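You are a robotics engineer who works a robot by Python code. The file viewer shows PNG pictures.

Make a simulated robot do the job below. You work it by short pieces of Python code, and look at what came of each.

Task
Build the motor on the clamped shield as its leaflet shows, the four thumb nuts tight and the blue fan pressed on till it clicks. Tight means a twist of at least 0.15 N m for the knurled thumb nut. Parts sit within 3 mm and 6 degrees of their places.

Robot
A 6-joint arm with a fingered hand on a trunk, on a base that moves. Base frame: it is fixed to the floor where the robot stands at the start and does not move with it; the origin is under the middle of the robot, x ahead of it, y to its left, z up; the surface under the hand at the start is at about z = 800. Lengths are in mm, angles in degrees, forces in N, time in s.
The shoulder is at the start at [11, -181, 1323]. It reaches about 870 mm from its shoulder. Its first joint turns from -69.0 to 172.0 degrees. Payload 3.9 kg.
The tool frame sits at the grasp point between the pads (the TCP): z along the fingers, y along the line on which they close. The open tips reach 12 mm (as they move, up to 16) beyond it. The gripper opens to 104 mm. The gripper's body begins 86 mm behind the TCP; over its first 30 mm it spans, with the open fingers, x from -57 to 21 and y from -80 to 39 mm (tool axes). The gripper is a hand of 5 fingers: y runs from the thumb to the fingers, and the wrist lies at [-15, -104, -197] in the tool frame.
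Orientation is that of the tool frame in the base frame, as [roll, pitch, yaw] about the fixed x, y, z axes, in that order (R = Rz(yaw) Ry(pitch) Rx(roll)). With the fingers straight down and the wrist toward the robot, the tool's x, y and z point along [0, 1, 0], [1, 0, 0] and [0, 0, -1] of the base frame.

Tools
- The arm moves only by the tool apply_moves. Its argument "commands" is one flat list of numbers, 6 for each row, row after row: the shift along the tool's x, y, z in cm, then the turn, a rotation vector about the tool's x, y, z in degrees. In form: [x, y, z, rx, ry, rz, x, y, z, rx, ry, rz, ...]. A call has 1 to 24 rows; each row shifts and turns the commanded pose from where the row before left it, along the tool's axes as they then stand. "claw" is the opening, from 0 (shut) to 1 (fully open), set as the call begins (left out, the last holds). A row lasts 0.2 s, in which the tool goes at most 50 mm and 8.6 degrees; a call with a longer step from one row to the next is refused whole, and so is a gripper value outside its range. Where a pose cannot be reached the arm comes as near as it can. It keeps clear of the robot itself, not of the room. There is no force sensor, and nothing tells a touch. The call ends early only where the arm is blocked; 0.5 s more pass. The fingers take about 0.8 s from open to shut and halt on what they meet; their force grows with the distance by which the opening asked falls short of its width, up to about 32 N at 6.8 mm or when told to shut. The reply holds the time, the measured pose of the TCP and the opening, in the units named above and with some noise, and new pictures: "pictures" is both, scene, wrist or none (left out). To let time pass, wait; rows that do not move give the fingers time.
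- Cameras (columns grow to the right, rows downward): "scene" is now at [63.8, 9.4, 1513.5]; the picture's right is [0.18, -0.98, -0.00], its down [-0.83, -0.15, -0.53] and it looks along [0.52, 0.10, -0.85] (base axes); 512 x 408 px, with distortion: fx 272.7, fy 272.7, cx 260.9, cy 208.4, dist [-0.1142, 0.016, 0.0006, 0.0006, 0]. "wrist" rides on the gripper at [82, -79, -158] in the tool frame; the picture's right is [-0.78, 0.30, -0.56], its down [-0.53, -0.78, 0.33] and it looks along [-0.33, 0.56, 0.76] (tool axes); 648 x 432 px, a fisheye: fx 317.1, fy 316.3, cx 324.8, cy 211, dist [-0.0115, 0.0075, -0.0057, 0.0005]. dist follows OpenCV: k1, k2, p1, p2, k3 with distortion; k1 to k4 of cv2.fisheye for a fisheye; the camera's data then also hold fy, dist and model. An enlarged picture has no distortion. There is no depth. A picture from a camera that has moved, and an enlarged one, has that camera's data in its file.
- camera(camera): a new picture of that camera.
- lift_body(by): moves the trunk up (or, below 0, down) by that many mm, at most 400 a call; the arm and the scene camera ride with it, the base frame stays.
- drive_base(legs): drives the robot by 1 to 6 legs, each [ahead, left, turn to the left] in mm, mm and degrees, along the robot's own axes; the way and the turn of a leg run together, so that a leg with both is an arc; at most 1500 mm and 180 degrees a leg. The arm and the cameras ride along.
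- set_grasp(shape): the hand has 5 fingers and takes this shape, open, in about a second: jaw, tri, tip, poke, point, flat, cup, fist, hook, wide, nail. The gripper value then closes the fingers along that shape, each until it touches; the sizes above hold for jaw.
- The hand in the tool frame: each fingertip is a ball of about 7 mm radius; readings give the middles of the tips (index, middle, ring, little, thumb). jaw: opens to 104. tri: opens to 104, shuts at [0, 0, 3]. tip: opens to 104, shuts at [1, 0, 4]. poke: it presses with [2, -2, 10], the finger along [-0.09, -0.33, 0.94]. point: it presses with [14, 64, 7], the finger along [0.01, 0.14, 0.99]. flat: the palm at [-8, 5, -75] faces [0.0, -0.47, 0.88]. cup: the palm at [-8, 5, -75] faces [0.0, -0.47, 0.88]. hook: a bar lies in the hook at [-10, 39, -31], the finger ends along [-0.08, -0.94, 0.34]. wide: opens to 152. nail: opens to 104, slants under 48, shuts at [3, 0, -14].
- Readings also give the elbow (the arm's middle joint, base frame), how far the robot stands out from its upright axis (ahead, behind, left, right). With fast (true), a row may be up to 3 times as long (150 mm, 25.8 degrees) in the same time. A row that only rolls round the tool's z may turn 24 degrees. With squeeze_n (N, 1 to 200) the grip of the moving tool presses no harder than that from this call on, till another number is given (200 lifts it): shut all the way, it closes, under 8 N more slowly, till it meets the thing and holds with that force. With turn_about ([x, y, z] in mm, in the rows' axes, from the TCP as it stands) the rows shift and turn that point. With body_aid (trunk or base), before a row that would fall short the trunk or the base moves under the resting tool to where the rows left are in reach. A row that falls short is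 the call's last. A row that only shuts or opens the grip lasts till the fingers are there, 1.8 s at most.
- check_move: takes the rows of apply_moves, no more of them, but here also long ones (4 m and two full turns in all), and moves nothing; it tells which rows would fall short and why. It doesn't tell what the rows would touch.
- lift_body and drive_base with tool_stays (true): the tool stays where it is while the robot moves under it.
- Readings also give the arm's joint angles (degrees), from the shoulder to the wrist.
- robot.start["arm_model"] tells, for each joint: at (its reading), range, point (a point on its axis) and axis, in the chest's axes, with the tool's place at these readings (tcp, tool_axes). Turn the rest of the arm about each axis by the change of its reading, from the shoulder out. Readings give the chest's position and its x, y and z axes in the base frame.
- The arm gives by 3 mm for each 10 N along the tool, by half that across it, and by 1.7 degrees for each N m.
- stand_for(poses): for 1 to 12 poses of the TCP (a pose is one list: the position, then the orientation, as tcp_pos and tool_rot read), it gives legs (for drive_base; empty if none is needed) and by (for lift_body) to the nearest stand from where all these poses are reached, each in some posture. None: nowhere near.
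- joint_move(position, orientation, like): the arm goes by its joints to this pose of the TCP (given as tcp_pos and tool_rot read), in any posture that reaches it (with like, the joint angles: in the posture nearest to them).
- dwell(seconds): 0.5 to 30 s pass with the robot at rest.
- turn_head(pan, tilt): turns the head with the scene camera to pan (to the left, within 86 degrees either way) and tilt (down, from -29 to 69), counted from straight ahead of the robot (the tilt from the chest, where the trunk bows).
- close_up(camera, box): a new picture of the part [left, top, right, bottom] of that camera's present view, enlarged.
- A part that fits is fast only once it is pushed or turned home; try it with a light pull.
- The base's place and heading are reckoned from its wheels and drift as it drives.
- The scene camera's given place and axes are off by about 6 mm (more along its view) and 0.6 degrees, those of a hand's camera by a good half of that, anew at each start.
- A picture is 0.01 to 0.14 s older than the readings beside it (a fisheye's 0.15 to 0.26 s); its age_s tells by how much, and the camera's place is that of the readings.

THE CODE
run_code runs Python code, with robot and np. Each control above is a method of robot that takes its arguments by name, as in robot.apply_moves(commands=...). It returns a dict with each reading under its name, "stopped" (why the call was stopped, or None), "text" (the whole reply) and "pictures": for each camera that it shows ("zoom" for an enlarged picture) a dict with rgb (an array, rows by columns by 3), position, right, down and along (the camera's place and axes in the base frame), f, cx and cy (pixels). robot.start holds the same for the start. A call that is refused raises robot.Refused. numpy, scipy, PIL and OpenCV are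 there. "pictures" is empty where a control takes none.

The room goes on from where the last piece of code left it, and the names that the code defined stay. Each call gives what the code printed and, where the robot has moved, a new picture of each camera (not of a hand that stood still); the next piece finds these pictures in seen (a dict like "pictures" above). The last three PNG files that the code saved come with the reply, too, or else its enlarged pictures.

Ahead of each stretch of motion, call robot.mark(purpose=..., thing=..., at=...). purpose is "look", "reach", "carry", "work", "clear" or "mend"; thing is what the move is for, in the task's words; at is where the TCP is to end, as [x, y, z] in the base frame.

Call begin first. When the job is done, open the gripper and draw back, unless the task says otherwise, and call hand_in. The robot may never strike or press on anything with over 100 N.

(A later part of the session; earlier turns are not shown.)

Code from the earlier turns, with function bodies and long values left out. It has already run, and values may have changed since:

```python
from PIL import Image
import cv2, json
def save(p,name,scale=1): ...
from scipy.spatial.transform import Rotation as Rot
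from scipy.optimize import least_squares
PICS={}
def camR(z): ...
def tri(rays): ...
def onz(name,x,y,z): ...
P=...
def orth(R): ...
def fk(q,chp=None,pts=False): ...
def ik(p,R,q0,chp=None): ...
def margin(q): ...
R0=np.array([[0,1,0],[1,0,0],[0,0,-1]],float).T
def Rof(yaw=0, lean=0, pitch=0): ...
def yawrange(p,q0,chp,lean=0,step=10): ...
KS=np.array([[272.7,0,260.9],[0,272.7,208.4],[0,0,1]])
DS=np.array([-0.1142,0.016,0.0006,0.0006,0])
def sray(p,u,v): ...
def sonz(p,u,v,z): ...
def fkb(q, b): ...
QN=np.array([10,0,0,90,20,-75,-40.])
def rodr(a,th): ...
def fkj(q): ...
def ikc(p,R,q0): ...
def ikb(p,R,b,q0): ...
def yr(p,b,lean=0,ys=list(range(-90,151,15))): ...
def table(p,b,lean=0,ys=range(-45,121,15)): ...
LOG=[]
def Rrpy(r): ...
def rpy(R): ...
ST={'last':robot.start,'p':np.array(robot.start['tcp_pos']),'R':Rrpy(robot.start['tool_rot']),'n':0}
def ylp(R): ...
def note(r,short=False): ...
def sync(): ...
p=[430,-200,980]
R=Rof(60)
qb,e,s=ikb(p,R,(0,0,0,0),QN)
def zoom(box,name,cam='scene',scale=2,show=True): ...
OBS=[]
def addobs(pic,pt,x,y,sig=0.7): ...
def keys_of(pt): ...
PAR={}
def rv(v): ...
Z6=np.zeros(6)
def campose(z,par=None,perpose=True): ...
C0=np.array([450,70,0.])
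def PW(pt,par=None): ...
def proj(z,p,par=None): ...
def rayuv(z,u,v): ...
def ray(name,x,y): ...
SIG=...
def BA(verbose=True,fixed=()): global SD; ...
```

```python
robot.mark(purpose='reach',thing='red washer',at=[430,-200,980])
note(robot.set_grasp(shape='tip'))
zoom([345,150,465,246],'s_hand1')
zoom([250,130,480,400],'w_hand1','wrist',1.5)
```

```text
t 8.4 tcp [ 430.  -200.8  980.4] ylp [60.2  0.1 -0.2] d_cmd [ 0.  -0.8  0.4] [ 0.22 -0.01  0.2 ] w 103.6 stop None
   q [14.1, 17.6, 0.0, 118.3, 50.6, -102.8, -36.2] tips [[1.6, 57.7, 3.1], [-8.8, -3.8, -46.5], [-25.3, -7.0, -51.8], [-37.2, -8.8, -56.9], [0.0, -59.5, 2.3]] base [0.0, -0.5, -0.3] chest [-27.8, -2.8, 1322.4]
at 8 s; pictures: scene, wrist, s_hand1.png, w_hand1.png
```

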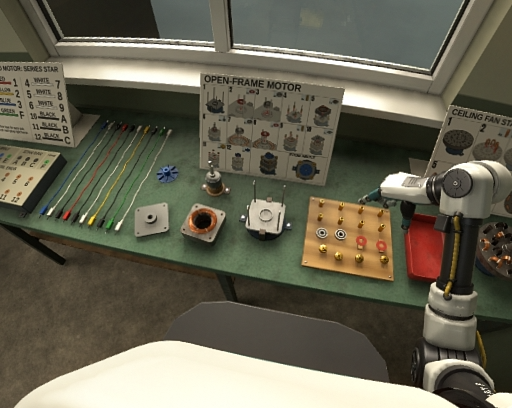

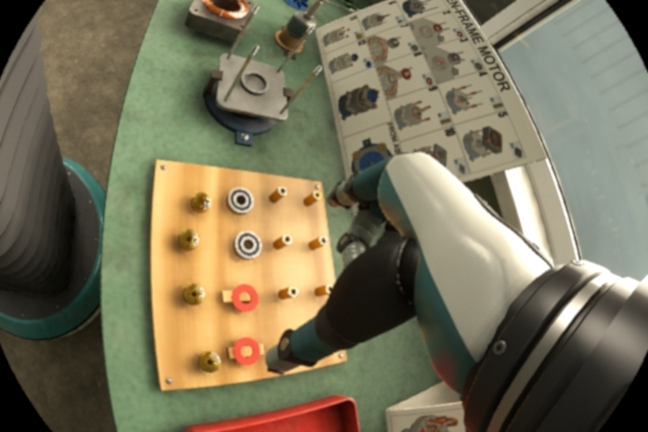

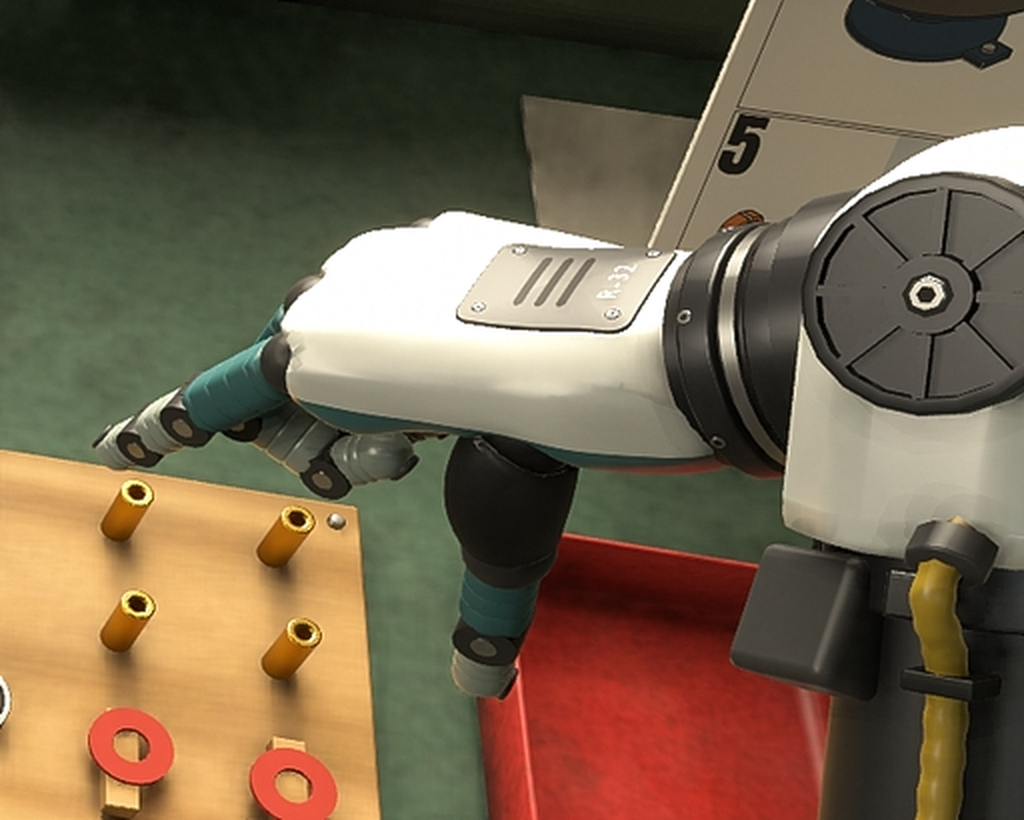

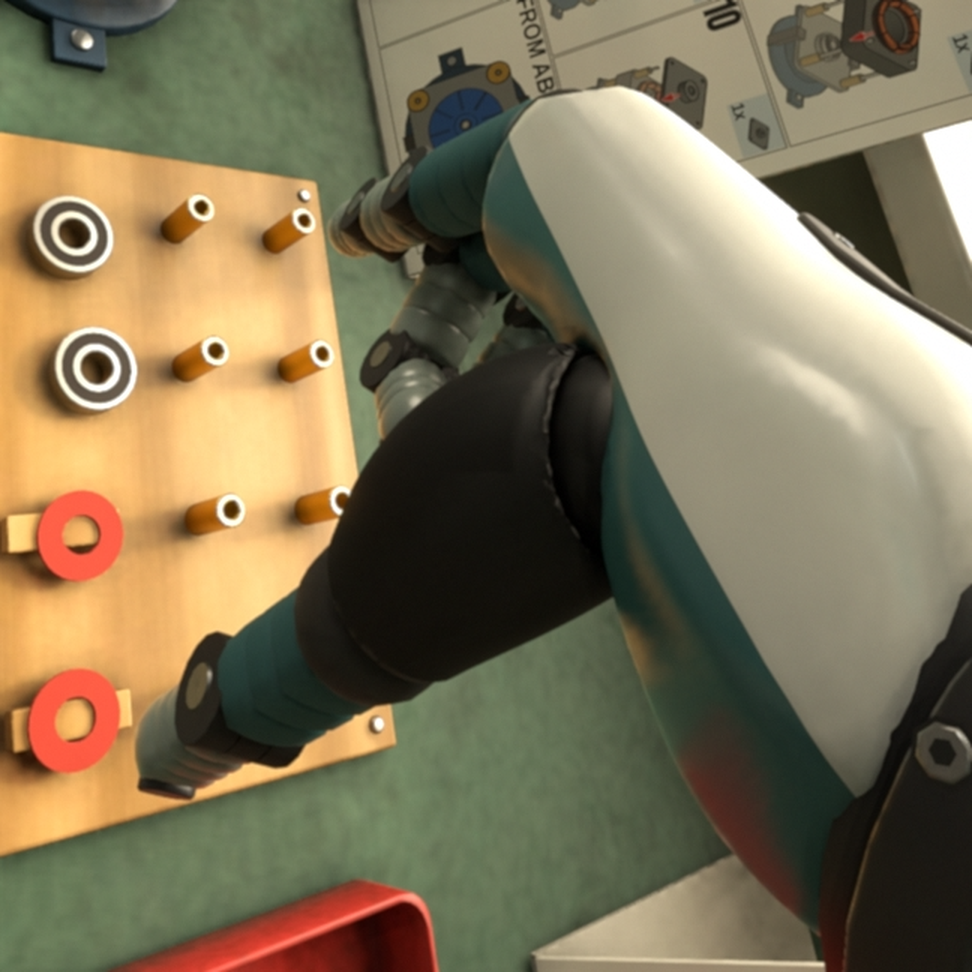

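```python
def totool(p,z): return z['Rt'].T@(np.asarray(p)-z['tcp'])
zz=PICS['w_hand1']
for nm,a,b in [('iDIP',(137,449),(352,210)),('iPIP',(182,426),(400,185)),('iMCP',(275,362),(520,118)),('mDIP',(322,478),(378,358)),('tIP',(483,648),(198,686)),('screw',(717,442),(942,752)),('tnail',(503,685),(167,790))]:
    p,e=tri([ray('s_hand1',*a),ray('w_hand1',*b)]); print(nm,totool(p,zz),e)
def overlay(name,pts,out=None,rad=None,col=(255,0,0),img=None):
    z=PICS[name]; s=z['scale']
    im=np.array(Image.fromarray(z['rgb']).resize((int(z['rgb'].shape[1]*s),int(z['rgb'].shape[0]*s)),Image.LANCZOS)) if img is None else img
    o,R=campose(z)
    for i,p in enumerate(pts):
        u=(proj(z,p)+.5)*s-.5; r=3 if rad is None else rad[i]*z['f']*s/((p-o)@R[:,2])
        if np.abs(u).max()<1e4: cv2.circle(im,(int(round(u[0]*16)),int(round(u[1]*16))),int(r*16),col,1,cv2.LINE_AA,4)
    if out: Image.fromarray(im).save(out)
    return im
for n in ('s_hand1','w_hand1'):
    z=PICS[n]; overlay(n,[z['tcp']+z['Rt']@t for t in z['tips']],'o_'+n+'.png',[7]*5)
```

```text
iDIP [ 8.82 52.54 -8.58] [0.86, 0.86]
iPIP [ 11.86  44.92 -32.22] [0.41, 0.41]
iMCP [ 15.55  32.88 -75.2 ] [2.21, 2.21]
mDIP [  5.37   6.17 -35.14] [1.37, 1.37]
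tIP [ 10.09 -52.77 -17.37] [0.27, 0.27]
screw [  15.22  -56.97 -128.9 ] [0.29, 0.29]
tnail [ -3.69 -65.57   8.99] [0.14, 0.14]
at 8 s; pictures: o_s_hand1.png, o_w_hand1.png
```

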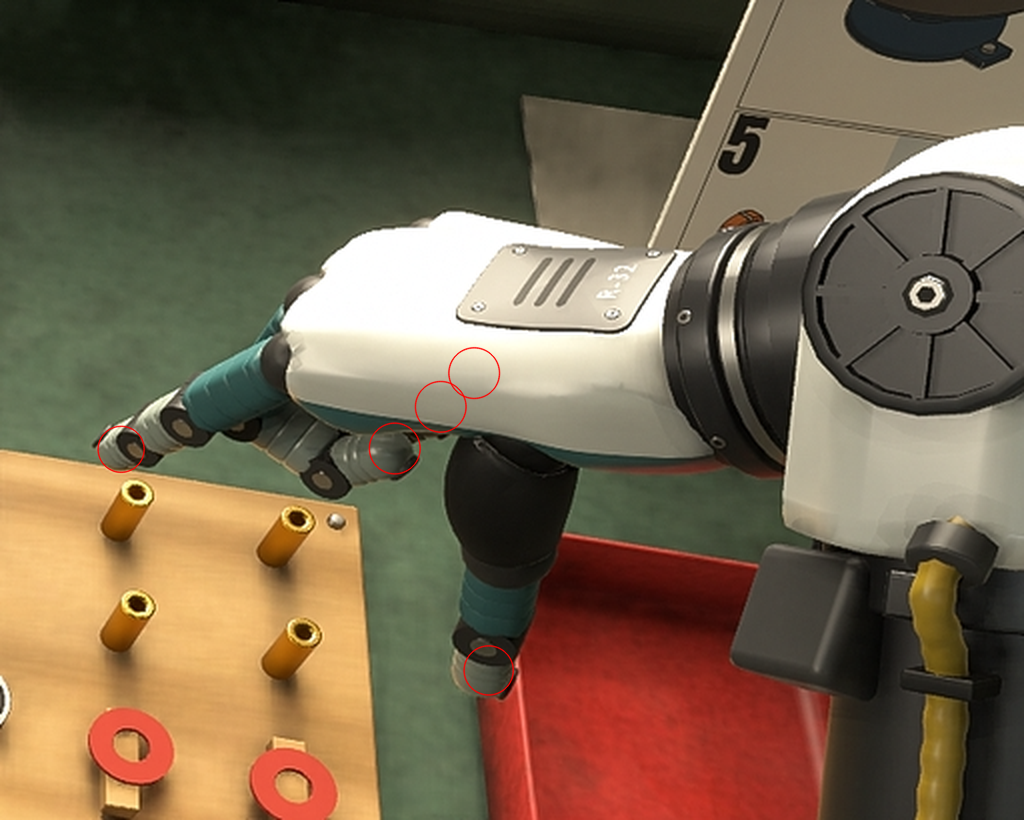

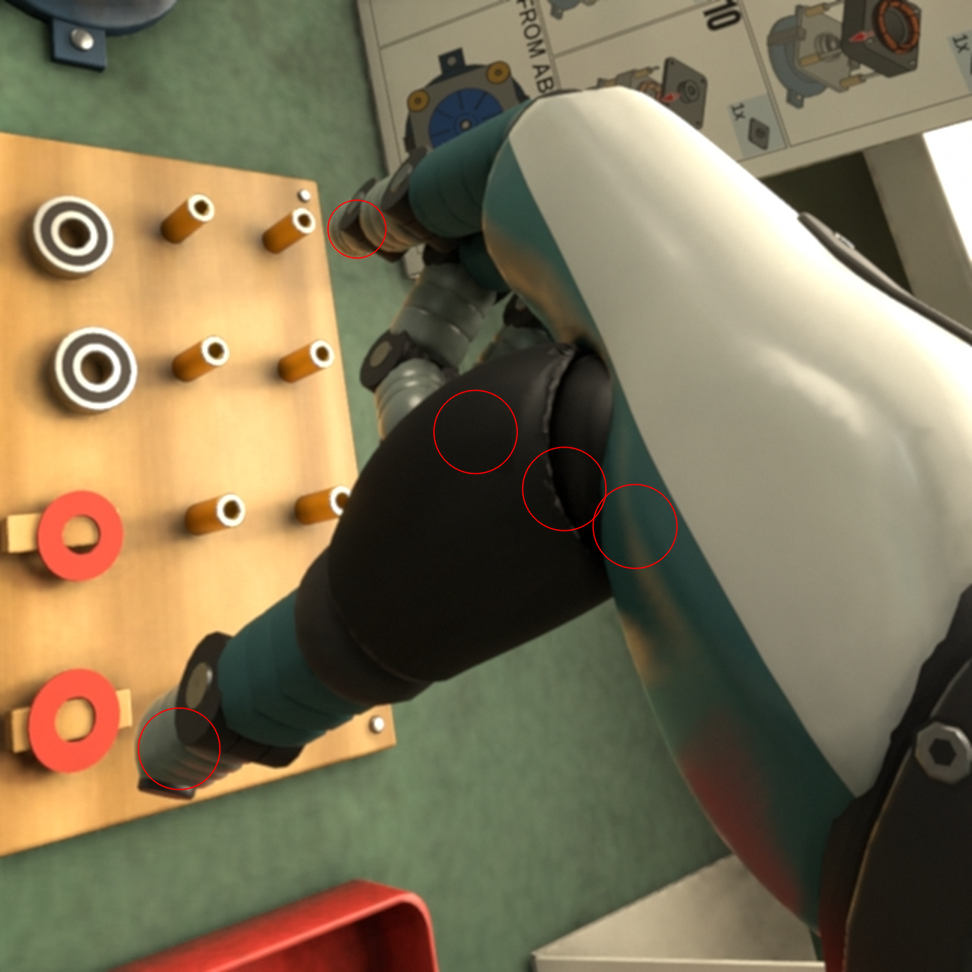

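```python
TG=[('seat',[457,73,865]),('seatHi',[457,73,975]),('rodFL',[497,112,965]),('rodNL',[418,112,965]),('rodNR',[418,33,965]),('w1',[442,-202,825]),('w1hi',[430,-200,980]),('w2',[437,-259,825]),('w2hi',[437,-259,880]),('sp1',[541,-80,835]),('sp4',[541,-259,835]),('sp8',[492,-259,835]),('n4',[396,-266,825]),('stator',[405,245,830]),('statorHi',[405,245,970]),('rotor',[550,250,900]),('rotorHi',[500,160,1040])]
Bs=[(0,250,10,0),(0,270,8,0),(20,270,5,0),(0,290,5,0),(20,260,10,0),(0,240,8,0)]
print(' '*9,*['%-18s'%str(b).replace(' ','') for b in Bs])
for nm,p in TG: print('%8s '%nm,*[yr(p,b)+' ' for b in Bs])
q=np.array(ST['last']['joint angles'])
for t in np.linspace(0,1,6):
    q,e,s=ikb(ST['p'],ST['R'],(0,260*t,8*t,0),q); print(q,e,s,margin(q))
```

```text
(0,250,10,0)       (0,270,8,0)        (20,270,5,0)       (0,290,5,0)        (20,260,10,0)      (0,240,8,0)       
    seat  ##############...  ##############...  ##############...  ##############...  ##############...  ##############... 
  seatHi  .############+...  +############....  #############....  +############....  .############+...  +############.... 
   rodFL  +############....  #############....  #+++########+....  #############....  +############....  #+++#########.... 
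   rodNL  +....+#######....  +...+########....  ......#######....  +...+########....  .....########+...  ......#######.... 
   rodNR  .#############...  .#############...  +#############...  +############+...  .########+####...  +#############... 
      w1  #############....  ############.....  ############+....  ###########......  #############+...  #############.... 
    w1hi  .#.........+##...  +#+.......+##....  +##.......+##....  .........+###....  +...........##...  .##.......+##+... 
      w2  ###########......  ##########.......  ##########+......  #########+.......  ###########......  ###########...... 
    w2hi  #####+++####+....  ###########+.....  ###########+.....  ##########+......  ........+###+....  ############+.... 
     sp1  ############+....  ############.....  ############.....  ###########......  #############....  ############+.... 
     sp4  ########+........  ########.........  ########.........  +######..........  #########........  ########+........ 
     sp8  ##########.......  #########........  #########+.......  ########+........  ##########.......  ##########....... 
      n4  ######++####.....  ###########......  ###########+.....  ##########.......  .......+####+....  ############+.... 
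  stator  .........#####+..  .........#####+..  .........+####...  ........+#####+..  .........#####+..  ..........####+.. 
statorHi  ..........++.....  ..........#......  .................  ..........#......  ..........+......  ...........+..... 
   rotor  ......+########+.  ......+########..  ........########.  ......+########..  .......########++  .......+#######.. 
 rotorHi  .....+#####+.....  .....+#####+.....  ......+###+......  .....+#####+.....  ......#####+.....  ......+####...... 
[  13.97   18.24    0.    118.14   51.07 -102.27  -36.09] 0.016270024435353275 68.79525037010175 12.728811352106902
[  9.98  35.65   0.   116.52  65.03 -90.86 -34.22] 0.0001203903985241695 65.35775199637492 24.140333282113872
[  4.56  52.15   0.   112.74  78.11 -78.11 -36.88] 0.0002017115486423514 54.50322345423546 31.255512289455112
[ -2.47  67.39   0.   106.85  92.43 -65.86 -44.24] 0.0008643044906429083 39.24178155289937 37.14982752431173
[-10.8   80.62   0.    98.33 109.92 -56.63 -57.02] 0.004306452200530988 23.61369966891485 45.67054205959734
[-17.36  88.34   0.    86.79 126.34 -55.41 -72.29] 0.007860164707830946 14.388432272950016 37.6601343404852
at 8 s; pictures: none, as the robot has not moved
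```

```python
from scipy.spatial.transform import Slerp
def plan(wps,v=40,w=7.5,acc=14,blend=25,vend=None):
    # wps: list of (p,R); returns dense poses per row along a path with rounded corners
    Ps=[ST['p']]+[np.array(p,float) for p,R in wps]; Rs=[ST['R']]
    for p,R in wps: Rs.append(Rs[-1] if R is None else R)
    k=v/w
    L=[max(np.linalg.norm(Ps[i+1]-Ps[i]),k*np.degrees(Rot.from_matrix(Rs[i].T@Rs[i+1]).magnitude()),1e-6) for i in range(len(wps))]
    S=np.r_[0,np.cumsum(L)]; sl=Slerp(S,Rot.from_matrix(Rs)); Pa=np.array(Ps)
    lin=lambda s:np.array([np.interp(s,S,Pa[:,j]) for j in range(3)])
    bl=blend if np.ndim(blend) else [blend]*len(wps)
    def at(s):
        for i in range(1,len(S)-1):
            b=min(bl[i-1],L[i-1]/2,L[i]/2)
            if b>0 and abs(s-S[i])<b:
                t=(s-S[i]+b)/(2*b); return (1-t)**2*lin(S[i]-b)+2*t*(1-t)*Pa[i]+t*t*lin(S[i]+b)
        return lin(s)
    T=S[-1]; n=1; a2=acc if vend is None else vend
    while True:
        st=np.array([min(v,acc*(i+1),a2*(n-i)) for i in range(n)],float)
        if st.sum()>=T: break
        n+=1
    ss=np.minimum(np.cumsum(st*T/st.sum()),T)
    return [(at(s),sl([s]).as_matrix()[0]) for s in ss]
def rows_of(poses):
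    p,R=ST['p'],ST['R']; out=[]
    for q,Q in poses:
        out.append(list(R.T@(q-p)/10)+list(np.degrees(Rot.from_matrix(R.T@Q).as_rotvec()))); p,R=q,Q
    return out
def base_now():
    r=ST['last']; x,y,h=r['robot x, y, heading']; return (x,y+0.5,h+0.3,r['chest position'][2]-1321.9)
def ikcheck(poses,b=None,q=None):
    q=np.array(ST['last']['joint angles']) if q is None else q; b=base_now() if b is None else b; m=999;sm=999;em=0;dq=0
    for p,R in poses:
        q2,e,s=ikb(p,R,b,q); dq=max(dq,np.abs(q2-q).max()); q=q2; m=min(m,margin(q));sm=min(sm,s);em=max(em,e)
    return dict(margin=round(m,1),sing=round(sm),err=round(em,1),dq=round(dq,1),q=np.round(q))
def run(poses,short=False,check=True,**kw):
    if check:
        c=ikcheck(poses)
        if c['err']>.5 or c['margin']<0.5 or c['sing']<12: raise Exception('ik %s'%c)
    n=len(poses); parts=int(np.ceil(n/24)); sz=int(np.ceil(n/parts))
    for i in range(0,n,sz):
        ch=poses[i:i+sz]; rows=rows_of(ch)
        r=robot.apply_moves(commands=[float(round(x,5)) for row in rows for x in row],**kw)
        ST['p'],ST['R']=ch[-1]
        note(r,short)
        if r['stopped']: sync(); print('STOPPED - resynced'); break
    return r
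def go(wps,v=40,w=7.5,acc=14,blend=25,vend=None,**kw): return run(plan(wps,v,w,acc,blend,vend),**kw)
def grip(claw,n=1,**kw): return run([(ST['p'],ST['R'])]*n,claw=float(claw),check=False,**kw)
def W2B(p):
    s=PAR.get('s:%d'%ST['stand'],np.zeros(3)); return rv([0,0,s[2]]).T@(np.asarray(p,float)-C0-np.array([s[0],s[1],0]))+C0
def B2W(p):
    s=PAR.get('s:%d'%ST['stand'],np.zeros(3)); return rv([0,0,s[2]])@(np.asarray(p,float)-C0)+C0+np.array([s[0],s[1],0])
def mark(purpose,thing,at): robot.mark(purpose=purpose,thing=thing,at=[float(round(x,1)) for x in at])
w=PW('w1'); mark('reach','red washer',w)
go([(w+[0,0,42],Rof(88))],claw=0.42)
```

```text
t 10.3 tcp [ 442.4 -202.2  863.1] ylp [88.2  0.3 -0.2] d_cmd [ 0.26 -0.36 -1.14] [0.21 0.29 0.2 ] w 41.2 stop None
   q [19.3, 12.1, 0.0, 90.0, 50.5, -104.2, -76.7] tips [[-0.3, 28.4, 3.6], [-8.8, -4.3, -47.4], [-25.3, -6.7, -54.8], [-37.1, -8.6, -61.8], [-0.1, -29.8, 3.3]] base [0.0, -0.5, -0.3] chest [-27.4, -2.6, 1322.4]
   EXTRA ["joints allow a turn about the tool's z of: [70.0, -20.0]"]
at 10 s; pictures: scene, wrist
```

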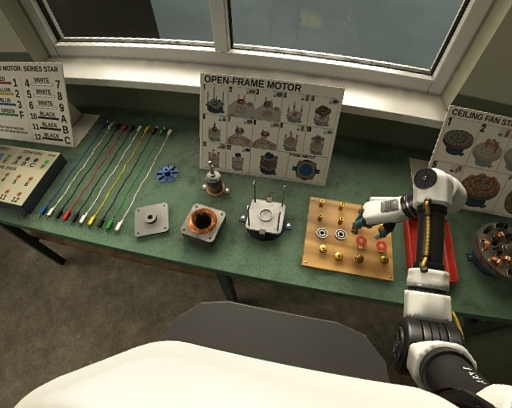

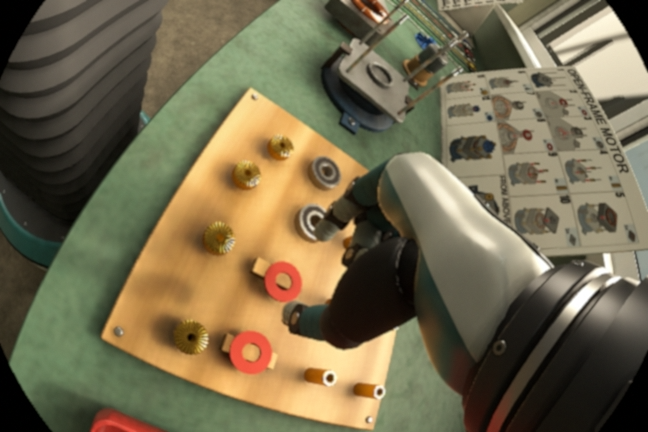

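```python
KW=np.array([[317.1,0,324.8],[0,316.3,211],[0,0,1]]);DW=np.array([-0.0115,0.0075,-0.0057,0.0005])
FULL={}
def full(cam):
    key=(cam,ST['n'])
    if key not in FULL:
        z=dict(robot.camera(camera=cam)['pictures'][cam]); z.update(cam=cam,pose=ST['n'],stand=ST['stand'],tcp=np.array(ST['last']['tcp_pos'])); FULL[key]=z
    return FULL[key]
def rawpx(cam,p):
    o,R=campose(full(cam)); c=((np.asarray(p,float)-o)@R).reshape(-1,1,3)
    if cam=='wrist': return cv2.fisheye.projectPoints(c,np.zeros(3),np.zeros(3),KW,DW)[0].reshape(-1,2),c[:,0]
    return cv2.projectPoints(c,np.zeros(3),np.zeros(3),KS,DS)[0].reshape(-1,2),c[:,0]
def look(cam,p,size,name=None,show=True,scale=None):
    u,c=rawpx(cam,p); u=u[0]; d=np.linalg.norm(c[0]); W,H=(648,432) if cam=='wrist' else (512,408)
    h=size/2*(317 if cam=='wrist' else 273)/d; hx=h if cam=='wrist' else h*1.25
    if not(0<=u[0]<W and 0<=u[1]<H) or c[0,2]<=0: return None
    box=[max(0,u[0]-hx),max(0,u[1]-h),min(W,u[0]+hx),min(H,u[1]+h)]
    name=name or '%s%d_%d'%(cam[0],ST['n'],len(PICS))
    z=zoom(box,name,cam,scale or (1.5 if cam=='wrist' else 2),show); z['name']=name; return z
def sample(z,pts,img=None):
    u=proj(z,pts).astype(np.float32); im=z['rgb'].astype(np.float32) if img is None else img
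    return cv2.remap(im,u[...,0],u[...,1],cv2.INTER_LINEAR,borderMode=cv2.BORDER_CONSTANT,borderValue=0)
def ortho(z,c,half=25,n=500,grid=5):
    g=np.linspace(half,-half,n); X,Y=np.meshgrid(g,g,indexing='ij')   # up = +x, left = +y
    im=np.clip(sample(z,np.stack([c[0]+X,c[1]+Y,np.full_like(X,c[2])],-1)),0,255).astype(np.uint8)
    if grid:
        for k in np.arange(-int(half/grid)*grid,half+.01,grid):
            i=int(round((half-k)/(2*half)*(n-1)))
            for a,b in(((i,0),(i,8)),((0,i),(8,i)),((i,n-9),(i,n-1)),((n-9,i),(n-1,i))): cv2.line(im,a,b,(0,255,255),1)
    return im
def ocirc(im,c,p,r,half,col=(0,255,0)):
    n=im.shape[0]; k=(n-1)/(2*half)
    cv2.circle(im,(int(round((half-(p[1]-c[1]))*k*16)),int(round((half-(p[0]-c[0]))*k*16))),int(r*k*16),col,1,cv2.LINE_AA,4)
def chan(z,kind):
    im=z['rgb'].astype(np.float32)+4
    if kind=='red': return (im[...,0]-1.0*im[...,1]-np.abs(im[...,1]-im[...,2]))/im[...,0]*100
    if kind=='blue': return (im[...,2]-im[...,0])/im.sum(-1)*300
    if kind=='brass': return (im[...,0]-im[...,2])/im.sum(-1)*300
    if kind=='log': return np.log(im.mean(-1))*60
    return im.mean(-1)
def fitring(z,c,rings,kind='gray',search=2.5,angs=None,tol=0.25,N=120):
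    # rings: [(radius, sign of outward gradient)], all on the plane z=c[2]; returns centre, radii, inlier share
    img=cv2.GaussianBlur(chan(z,kind),(0,0),0.8); c=np.array(c,float)
    th=np.linspace(0,2*np.pi,N,endpoint=False) if angs is None else np.radians(angs)
    D=np.stack([np.cos(th),np.sin(th),0*th],-1)
    def grad(cc,r,sg,dr=0.15):
        return sg*(sample(z,cc+D*(r[...,None]+dr),img)-sample(z,cc+D*(r[...,None]-dr),img))
    g=np.arange(-search,search+.01,0.2); off=np.array([[a,b,0] for a in g for b in g]); best=None
    for sc in (0.97,1,1.03):
        s=0
        for r,sg in rings:
            G=grad((c+off)[:,None,:],np.full((1,len(th)),r*sc),sg,0.25); s=s+np.sign(G)*np.sqrt(np.abs(G))
        s=s.mean(1); i=s.argmax()
        if best is None or s[i]>best[0]: best=(s[i],c+off[i],sc)
    c=best[1]; rs=[r*best[2] for r,sg in rings]
    for it in range(3):
        E=[];I=[]
        for j,(r0,sg) in enumerate(rings):
            rr=rs[j]+np.linspace(-.6,.6,25)*(1 if it else 1.4); G=grad(c,np.repeat(rr[:,None],len(th),1),sg); k=G.argmax(0); gm=G.max(0)
            ok=(k>0)&(k<24)&(gm>0.25*np.percentile(gm,70))&(gm>0)
            E.append((c+D*rr[k][:,None])[ok,:2]); I.append(np.full(ok.sum(),j))
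        E=np.concatenate(E);I=np.concatenate(I)
        f=lambda x:np.linalg.norm(E-x[:2],axis=1)-x[2:][I]
        s=least_squares(f,np.r_[c[:2],rs],loss='cauchy',f_scale=tol/2); c[:2]=s.x[:2]; rs=list(s.x[2:])
    return c,np.array(rs),float((np.abs(s.fun)<tol).sum()/(len(th)*len(rings)))
def tile(ims,name,cols=3):
    h=max(i.shape[0] for i in ims);w=max(i.shape[1] for i in ims);rows=int(np.ceil(len(ims)/cols));cols=min(cols,len(ims))
    T=np.zeros((rows*h,cols*w,3),np.uint8)
    for k,i in enumerate(ims): T[k//cols*h:k//cols*h+i.shape[0],k%cols*w:k%cols*w+i.shape[1]]=i
    Image.fromarray(T).save(name)
ims=[];ZZ={}
for pt,half in [('w1',22),('w2',22),('brg1',22),('n3',16),('n4',16),('sp8',10),('n1',16),('n2',16),('seat',28),('bscrew2',10),('bscrew3',10),('bscrew4',10)]:
    z=look('wrist',PW(pt),half*3,show=False); ZZ[pt]=z; im=ortho(z,PW(pt),half,330); ocirc(im,PW(pt),PW(pt),0.3,half); ims.append(im)
tile(ims,'t.png',4)
look('wrist',ST['p']+[0,0,-15],110,'w3_tips')
look('scene',ST['p']+[0,0,10],170,'s3_tips')
```

```text
at 10 s; pictures: t.png, w3_tips.png, s3_tips.png
```

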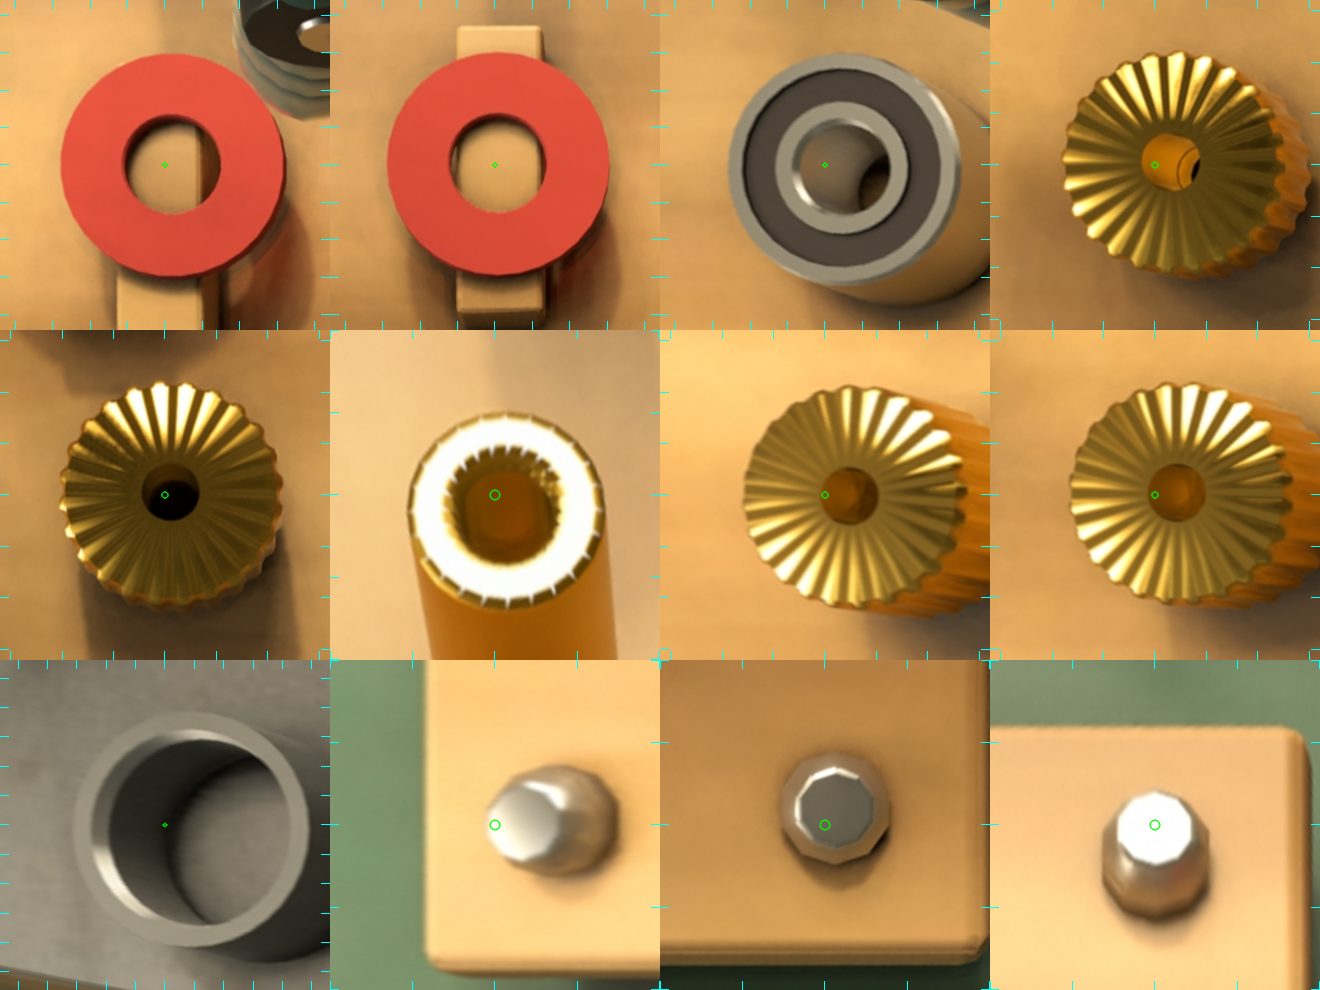

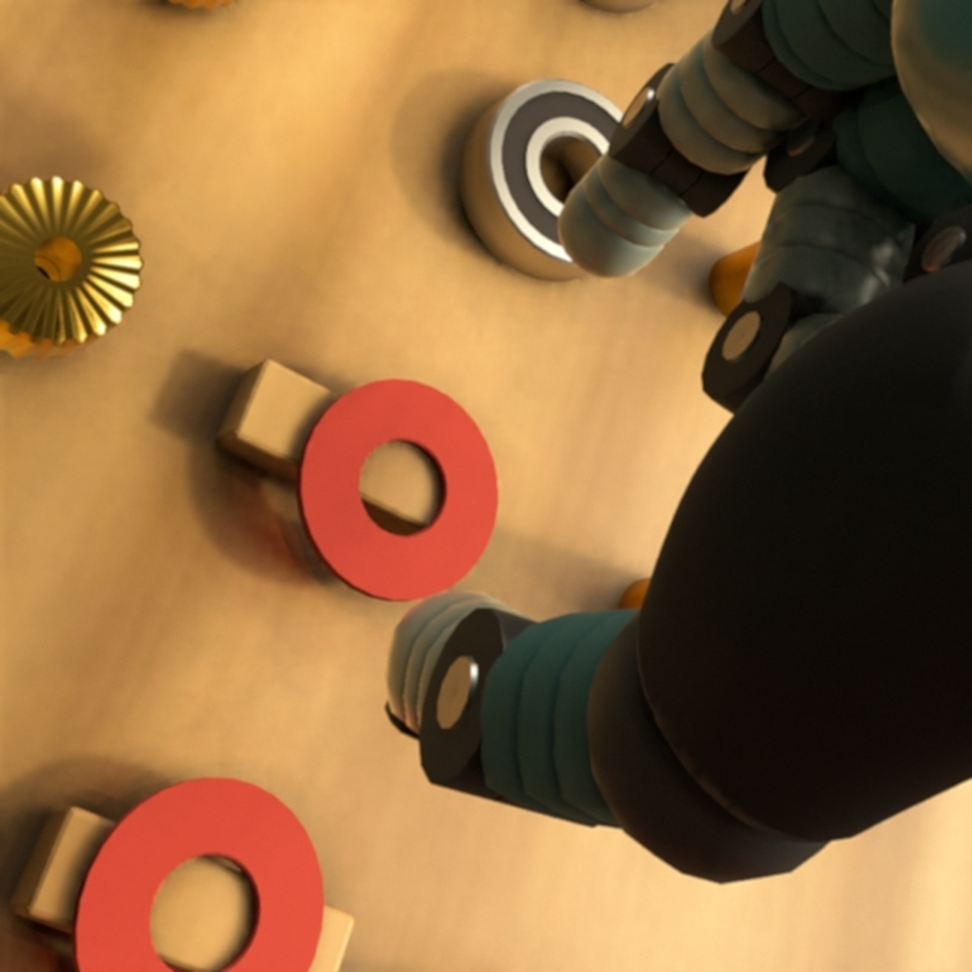

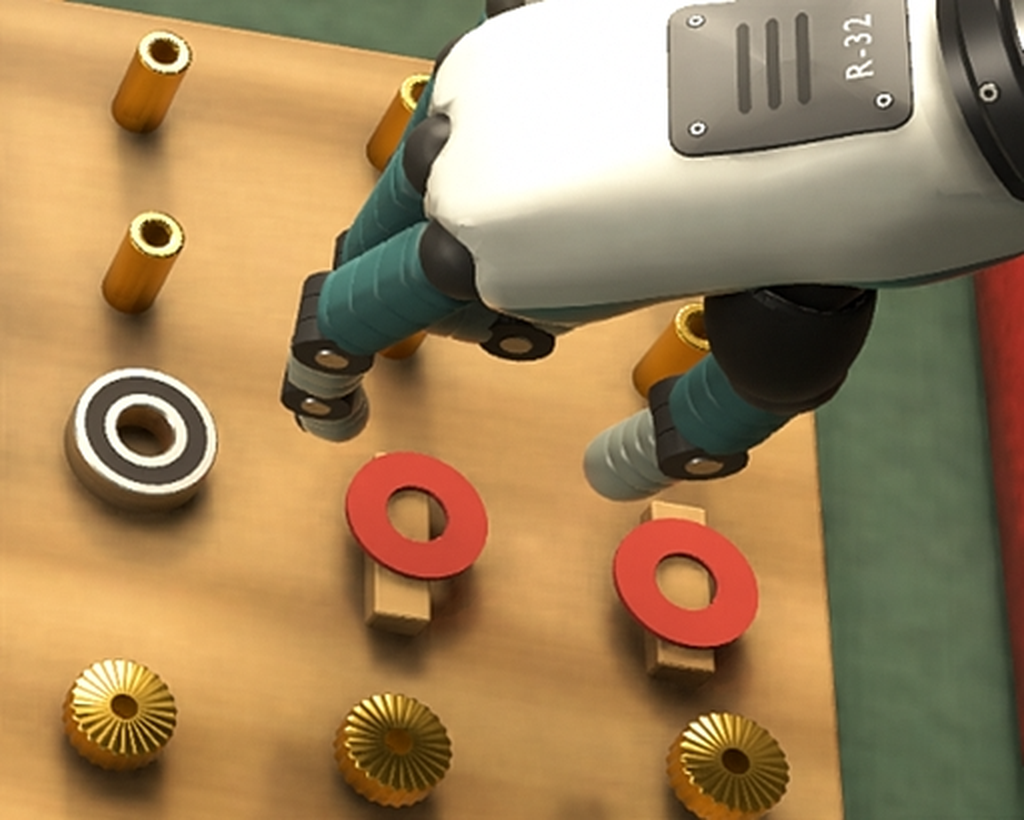

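```python
def addw(z,pt,p,sig_mm=0.12):
    o,R=campose(z); d=(np.asarray(p)-o)@R[:,2]; u=proj(z,p); OBS.append((z['name'],u[0],u[1],pt,max(0.5,sig_mm*z['f']/d)))
def tilept(c,half,n,x,y):
    k=2*half/(n-1); return np.array([c[0]+half-(y%n)*k,c[1]+half-(x%n)*k,c[2]])
for k,z in PICS.items(): z['name']=k
for pt,half,x,y in [('n3',16,1170,162),('n4',16,171,492),('sp8',10,506,509),('n1',16,850,496),('n2',16,1177,493),('seat',28,191,829)]:
    addw(ZZ[pt],pt,tilept(PW(pt),half,330,x,y),0.2)
RING={'w':([(14.9,-1),(6.5,1)],'red'),'b':([(8.8,-1),(13.2,1)],'gray')}
OBS[:]=[o for o in OBS if o[3] not in('w1','w2','brg1','brg2')]
for pic,pts in [('s_b1',['w1','brg1','brg2']),('s_b2',['w2']),('w_board',['w1','brg1','brg2']),('w1_ba',['w1','brg1','brg2']),('w1_bb',['w2']),('s3_tips',['w1','w2','brg1']),(ZZ['w1']['name'],['w1']),(ZZ['w2']['name'],['w2']),(ZZ['brg1']['name'],['brg1'])]:
    for pt in pts:
        c,rs,q=fitring(PICS[pic],PW(pt),*RING[pt[0]],search=3); print(pic,pt,c-PW(pt),rs,round(q,2)); addw(PICS[pic],pt,c,0.08)
BA()
```

```text
s_b1 w1 [-0.24  0.26  0.  ] [15.45  6.12] 0.82
s_b1 brg1 [ 0.05 -0.15  0.  ] [ 8.92 13.34] 0.95
s_b1 brg2 [0.16 0.02 0.  ] [ 8.93 13.36] 0.98
s_b2 w2 [-0.07  0.32  0.  ] [15.44  6.17] 0.78
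w_board w1 [-0.01  0.04  0.  ] [15.17  6.08] 0.55
w_board brg1 [ 0.13 -0.15  0.  ] [ 8.92 13.42] 0.75
w_board brg2 [0.36 0.01 0.  ] [ 8.89 13.59] 0.57
w1_ba w1 [0.08 0.02 0.  ] [15.25  6.23] 0.81
w1_ba brg1 [0.42 0.07 0.  ] [ 9.03 13.29] 1.0
w1_ba brg2 [0.53 0.09 0.  ] [ 9.01 13.3 ] 1.0
w1_bb w2 [ 0.03 -0.09  0.  ] [15.25  6.28] 0.78
s3_tips w1 [-0.27  0.29  0.  ] [15.39  6.13] 0.81
s3_tips w2 [-0.33  0.42  0.  ] [15.44  6.16] 0.83
s3_tips brg1 [-3. -3.  0.] [ 8.54 12.8 ] 0.0
w3_18 w1 [-0.33 -1.14  0.  ] [15.14  6.15] 0.88
w3_19 w2 [-0.1  -0.43  0.  ] [15.03  6.22] 0.94
w3_20 brg1 [-0.37 -2.21  0.  ] [ 8.82 13.27] 1.0
BA rms 1.25 worst [('s3_tips', 'brg1', np.float64(15.7)), ('w1_ba', 'brg1', np.float64(1.7)), ('w1_bb', 'w2', np.float64(1.6)), ('s3_tips', 'w1', np.float64(1.4))]
   m:scene [-5.76  2.91  9.18  0.43 -0.05 -0.8 ] +- [2.63 2.59 3.33 0.15 0.2  0.26]
   m:wrist [ 3.42  0.19  0.49 -0.09  0.    0.18] +- [1.86 1.34 2.45 0.19 0.14 0.24]
   p:scene:0 [ 0.01 -0.05 -0.15 -0.02  0.02  0.03] +- [0.29 0.29 0.3  0.04 0.04 0.05]
   p:scene:3 [-0.01  0.07  0.14  0.02 -0.02 -0.02] +- [0.29 0.29 0.3  0.04 0.04 0.05]
   p:wrist:0 [-0.01  0.01  0.37 -0.05 -0.06  0.03] +- [0.34 0.34 0.32 0.1  0.09 0.08]
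   p:wrist:1 [ 0.09 -0.09 -0.56 -0.05  0.   -0.02] +- [0.27 0.27 0.28 0.09 0.1  0.07]
   p:wrist:3 [-0.08  0.05  0.21  0.03  0.03 -0.03] +- [0.31 0.31 0.33 0.1  0.11 0.08]
   xy:brg1 [445.23 -89.22] +- [0.89 0.71]
   xy:brg2 [ 451.41 -142.23] +- [0.74 0.62]
   xy:bscrew1 [562.67 -53.9 ] +- [1.17 0.98]
   xy:bscrew2 [352.59 -53.61] +- [1.13 0.96]
   xy:bscrew3 [ 352.29 -284.22] +- [0.86 0.89]
   xy:bscrew4 [ 562.52 -284.31] +- [1.01 0.89]
   xy:n1 [396.87 -96.3 ] +- [0.92 0.76]
   xy:n2 [ 382.71 -139.4 ] +- [0.81 0.74]
   xy:n3 [ 386.27 -196.62] +- [0.72 0.69]
   xy:n4 [ 395.81 -266.4 ] +- [0.75 0.71]
   xy:rodFL [497.92 115.9 ] +- [1.8  1.31]
   xy:rodFR [497.61  35.87] +- [1.42 1.07]
   xy:rodNL [418.06 115.98] +- [1.81 1.34]
   xy:rodNR [417.67  36.1 ] +- [1.41 1.06]
   xy:screwR [457.59   8.16] +- [1.33 0.98]
   xy:seat [457.38  76.13] +- [1.61 1.18]
   xy:sp1 [542.72 -79.22] +- [1.01 0.87]
   xy:sp2 [ 542.67 -138.95] +- [0.82 0.78]
   xy:sp3 [ 542.32 -199.34] +- [0.78 0.78]
   xy:sp5 [492.84 -78.8 ] +- [0.96 0.77]
   xy:sp6 [ 492.67 -139.02] +- [0.77 0.67]
   xy:sp7 [ 492.61 -199.  ] +- [0.67 0.62]
   xy:sp8 [ 492.65 -259.24] +- [0.73 0.64]
   xy:w1 [ 442.56 -201.64] +- [0.64 0.58]
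   xy:w2 [ 437.7  -259.23] +- [0.69 0.62]
   z:brg [818.56] +- [3.37]
   z:bscrew [809.8] +- [3.4]
   z:nut [821.27] +- [3.34]
   z:rod_b [839.08] +- [3.42]
   z:rod_top [937.05] +- [3.28]
   z:screwR [807.2] +- [3.47]
   z:seat [845.48] +- [3.41]
   z:sp [834.61] +- [3.38]
   z:wash [817.3] +- [3.38]
at 10 s; pictures: none, as the robot has not moved
```

```python
OBS[:]=[o for o in OBS if not(o[0]=='s3_tips' and o[3]=='brg1')]
BA(False)
def tipsW(z=None):
    r=ST['last'] if z is None else None
    if z is None: return np.array([B2W(np.array(r['tcp_pos'])+Rrpy(r['tool_rot'])@t) for t in np.array(r['fingertips'])])
    return np.array([B2W(z['tcp']+z['Rt']@t) for t in z['tips']])
T=tipsW()
ims=[]
for cam,i,sz in [('wrist',0,36),('wrist',4,36),('scene',0,60),('scene',4,60)]:
    z=look(cam,T[i],sz,show=False,scale=1 if cam=='wrist' else 1.58); im=overlay(z['name'],[T[i],T[i]],rad=[7,.3]); ims.append(im[:648,:648] if cam=='wrist' else im[:,80:728]); print(z['name'],z['f'])
tile(ims,'t.png',2)
```

```text
BA rms 0.45 worst [('w1_bb', 'w2', np.float64(1.5)), ('w_board', 'n3', np.float64(1.3)), ('w1_ba', 'sp1', np.float64(1.2)), ('w1_ba', 'brg1', np.float64(1.2))]
   m:scene [-5.34  2.98  9.3   0.41 -0.07 -0.83] +- [2.63 2.59 3.33 0.15 0.2  0.26]
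   m:wrist [ 3.34  0.1   0.4  -0.11  0.03  0.2 ] +- [1.86 1.34 2.45 0.19 0.14 0.24]
w3_32 2417.3
w3_33 2417.3
s3_34 3499.6
s3_35 3499.6
at 10 s; pictures: t.png
```

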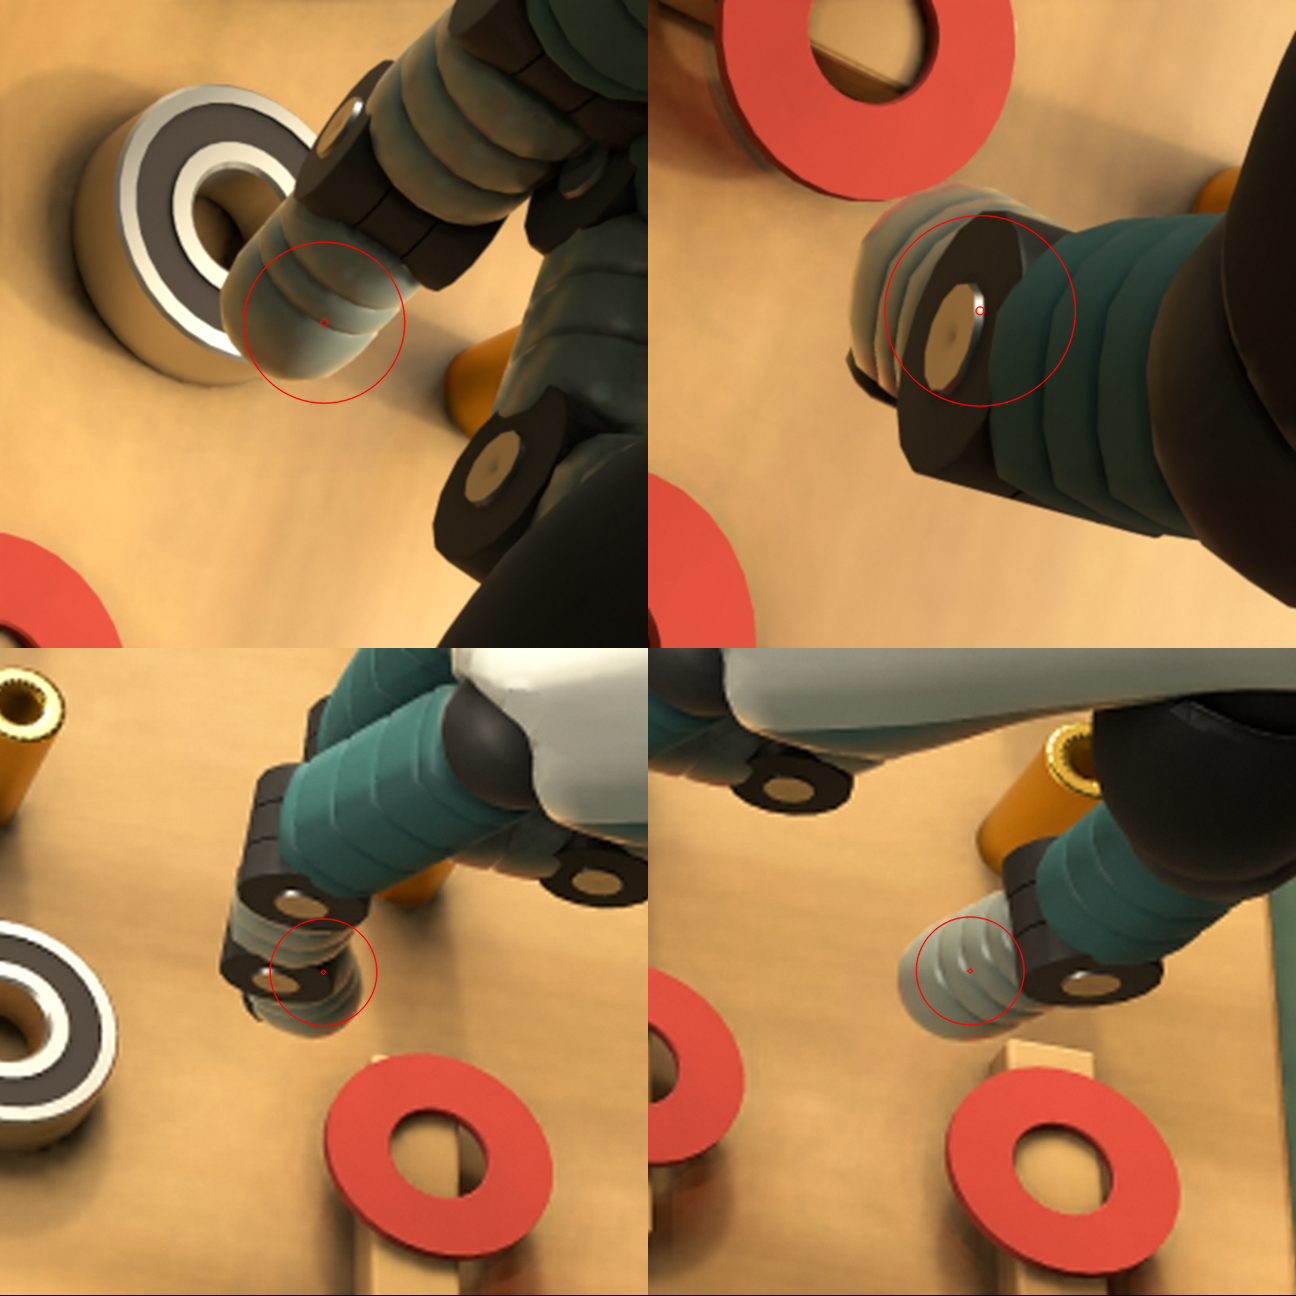

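```python
for i,a,b in [(0,('w3_32',301,300),('s3_34',307+80,337)),(4,('w3_33',298,282),('s3_35',304+80,338))]:
    p,e=tri([ray(*a),ray(*b)]); print(i,p-T[i],totool(p,PICS['w3_32']),PICS['w3_32']['tips'][i],e)
# same check with the open hand
for i,a,b in [(0,('w_hand1',357,226),('s_hand1',117,450)),(4,('w_hand1',177,750),('s_hand1',478,672))]:
    p,e=tri([ray(*a),ray(*b)]); print(i,totool(p,PICS['w_hand1']),PICS['w_hand1']['tips'][i],e)
for nm,a,b in [('iDIP',('w3_tips',640,108),('s3_tips',314,406)),('iPIP',('w3_tips',738,3),('s3_tips',331,358)),('tIP',('w3_tips',457,692),('s3_tips',704,466)),('mDIP',('w3_tips',741,335),('s3_tips',516,344))]:
    p,e=tri([ray(*a),ray(*b)]); print(nm,totool(p,PICS['w3_32']),e)
```

```text
0 [-1.85  1.66 -1.35] [ 1.6  30.    4.96] [-0.3 28.4  3.6] [0.22, 0.22]
4 [-1.9   1.51 -2.17] [  1.84 -28.36   5.49] [ -0.1 -29.8   3.3] [0.35, 0.35]
0 [ 2.26 59.31  5.49] [ 1.6 57.7  3.1] [0.47, 0.47]
4 [ -3.64 -59.21  12.63] [  0.  -59.5   2.3] [0.16, 0.16]
iDIP [ 9.87 37.94 -8.5 ] [0.1, 0.1]
iPIP [ 12.68  41.34 -31.55] [0.78, 0.78]
tIP [ 10.45 -37.52 -16.44] [0.18, 0.18]
mDIP [ -0.43   4.65 -30.31] [0.36, 0.36]
at 10 s; pictures: none, as the robot has not moved
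```

```python
FIX=set()
def addfix(name,p):
    a,b=keys_of(name); PAR[a]=np.array(p[:2],float);PAR[b]=np.array(p[2:],float);FIX.update([a,b])
addfix('fix_i3',T[0]);addfix('fix_t3',T[4])
addobs('w3_32','fix_i3',301,300,7);addobs('s3_34','fix_i3',387,337,3);addobs('w3_33','fix_t3',298,282,9);addobs('s3_35','fix_t3',384,338,4)
BA(True,FIX)
```

```text
BA rms 0.47 worst [('w1_bb', 'w2', np.float64(1.6)), ('w3_32', 'fix_i3', np.float64(1.5)), ('w_board', 'n3', np.float64(1.5)), ('w3_33', 'fix_t3', np.float64(1.4))]
   m:scene [-2.67  2.4   9.    0.49 -0.13 -0.9 ] +- [2.44 2.08 2.53 0.14 0.19 0.24]
   m:wrist [ 5.25  1.22 -0.74  0.01  0.06  0.17] +- [0.63 0.84 1.12 0.18 0.14 0.22]
   p:scene:0 [-0.01  0.02 -0.02  0.    0.    0.  ] +- [0.29 0.29 0.3  0.04 0.04 0.05]
   p:scene:3 [ 0.01 -0.01  0.01 -0.01 -0.01  0.  ] +- [0.29 0.29 0.3  0.04 0.04 0.05]
   p:wrist:0 [ 0.35 -0.    0.32 -0.01 -0.2   0.04] +- [0.32 0.33 0.32 0.09 0.08 0.08]
   p:wrist:1 [ 0.2  -0.11 -0.57 -0.07 -0.02  0.01] +- [0.27 0.27 0.27 0.09 0.1  0.07]
   p:wrist:3 [-0.17 -0.34  0.29  0.02  0.05  0.  ] +- [0.28 0.29 0.32 0.1  0.11 0.08]
   xy:brg1 [446.44 -90.43] +- [0.69 0.48]
   xy:brg2 [ 452.6  -143.52] +- [0.54 0.38]
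   xy:bscrew1 [563.61 -55.18] +- [1.01 0.82]
   xy:bscrew2 [353.83 -55.27] +- [0.9  0.72]
   xy:bscrew3 [ 353.79 -285.24] +- [0.65 0.68]
   xy:bscrew4 [ 563.63 -285.14] +- [0.92 0.76]
   xy:n1 [398.07 -97.76] +- [0.7  0.53]
   xy:n2 [ 383.98 -140.81] +- [0.57 0.49]
   xy:n3 [ 387.6  -197.89] +- [0.48 0.44]
   xy:n4 [ 397.19 -267.45] +- [0.55 0.49]
   xy:rodFL [498.41 114.13] +- [1.6 1.1]
   xy:rodFR [498.19  34.21] +- [1.24 0.88]
   xy:rodNL [418.82 113.91] +- [1.6  1.09]
   xy:rodNR [418.37  34.23] +- [1.22 0.84]
   xy:screwR [458.54   6.55] +- [1.14 0.76]
   xy:seat [458.16  74.31] +- [1.41 0.96]
   xy:sp1 [543.62 -80.52] +- [0.86 0.7 ]
   xy:sp2 [ 543.62 -140.13] +- [0.68 0.62]
   xy:sp3 [ 543.33 -200.4 ] +- [0.66 0.63]
   xy:sp5 [493.78 -80.18] +- [0.79 0.57]
   xy:sp6 [ 493.66 -140.28] +- [0.6  0.46]
   xy:sp7 [ 493.66 -200.12] +- [0.52 0.42]
   xy:sp8 [ 493.66 -260.2 ] +- [0.61 0.45]
   xy:w1 [ 443.66 -202.88] +- [0.42 0.31]
   xy:w2 [ 438.87 -260.27] +- [0.5  0.39]
   z:brg [820.94] +- [0.82]
   z:bscrew [812.4] +- [0.93]
   z:nut [823.8] +- [0.81]
   z:rod_b [841.93] +- [0.96]
   z:rod_top [939.59] +- [0.88]
   z:screwR [809.91] +- [1.08]
   z:seat [848.25] +- [0.97]
   z:sp [837.22] +- [0.86]
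   z:wash [820.03] +- [0.81]
at 10 s; pictures: none, as the robot has not moved
```

```python
def off(): return np.array(ST['last']['tcp_pos'])-ST['p']
w=PW('w1'); R=Rof(88); tgt=w+[0,0,1.3]-R@np.array([-0.2,-0.6,3.5])
mark('reach','red washer',tgt)
go([(tgt-0.7*off(),R)],v=20,acc=8,vend=5)
grip(0,squeeze_n=5)
look('wrist',w,70,'w_g');look('scene',w,100,'s_g')
```

```text
t 11.6 tcp [ 444.1 -201.6  826.1] ylp [88.1  0.3 -0.2] d_cmd [0.81 0.42 0.47] [0.21 0.29 0.1 ] w 41.2 stop None
   q [19.5, 10.8, 0.0, 82.7, 48.1, -99.6, -82.1] tips [[-0.3, 28.4, 3.6], [-8.8, -4.3, -47.4], [-25.3, -6.7, -54.8], [-37.1, -8.6, -61.8], [-0.1, -29.8, 3.3]] base [0.0, -0.5, -0.3] chest [-27.3, -2.5, 1322.4]
   EXTRA ["joints allow a turn about the tool's z of: [70.0, -30.0]"]
t 13.0 tcp [ 444.8 -201.2  828. ] ylp [88.1  0.2 -0.2] d_cmd [1.51 0.82 2.37] [0.21 0.19 0.1 ] w 24.4 stop None
   q [19.5, 10.8, 0.0, 82.9, 48.1, -99.6, -82.0] tips [[0.2, 18.3, 3.7], [-9.0, -4.3, -51.2], [-25.0, -6.1, -59.3], [-36.1, -7.6, -64.1], [-0.5, -17.5, 3.5]] base [0.0, -0.5, -0.3] chest [-27.7, -2.4, 1322.4]
   EXTRA ["joints allow a turn about the tool's z of: [70.0, -30.0]"]
at 13 s; pictures: scene, wrist, w_g.png, s_g.png
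```

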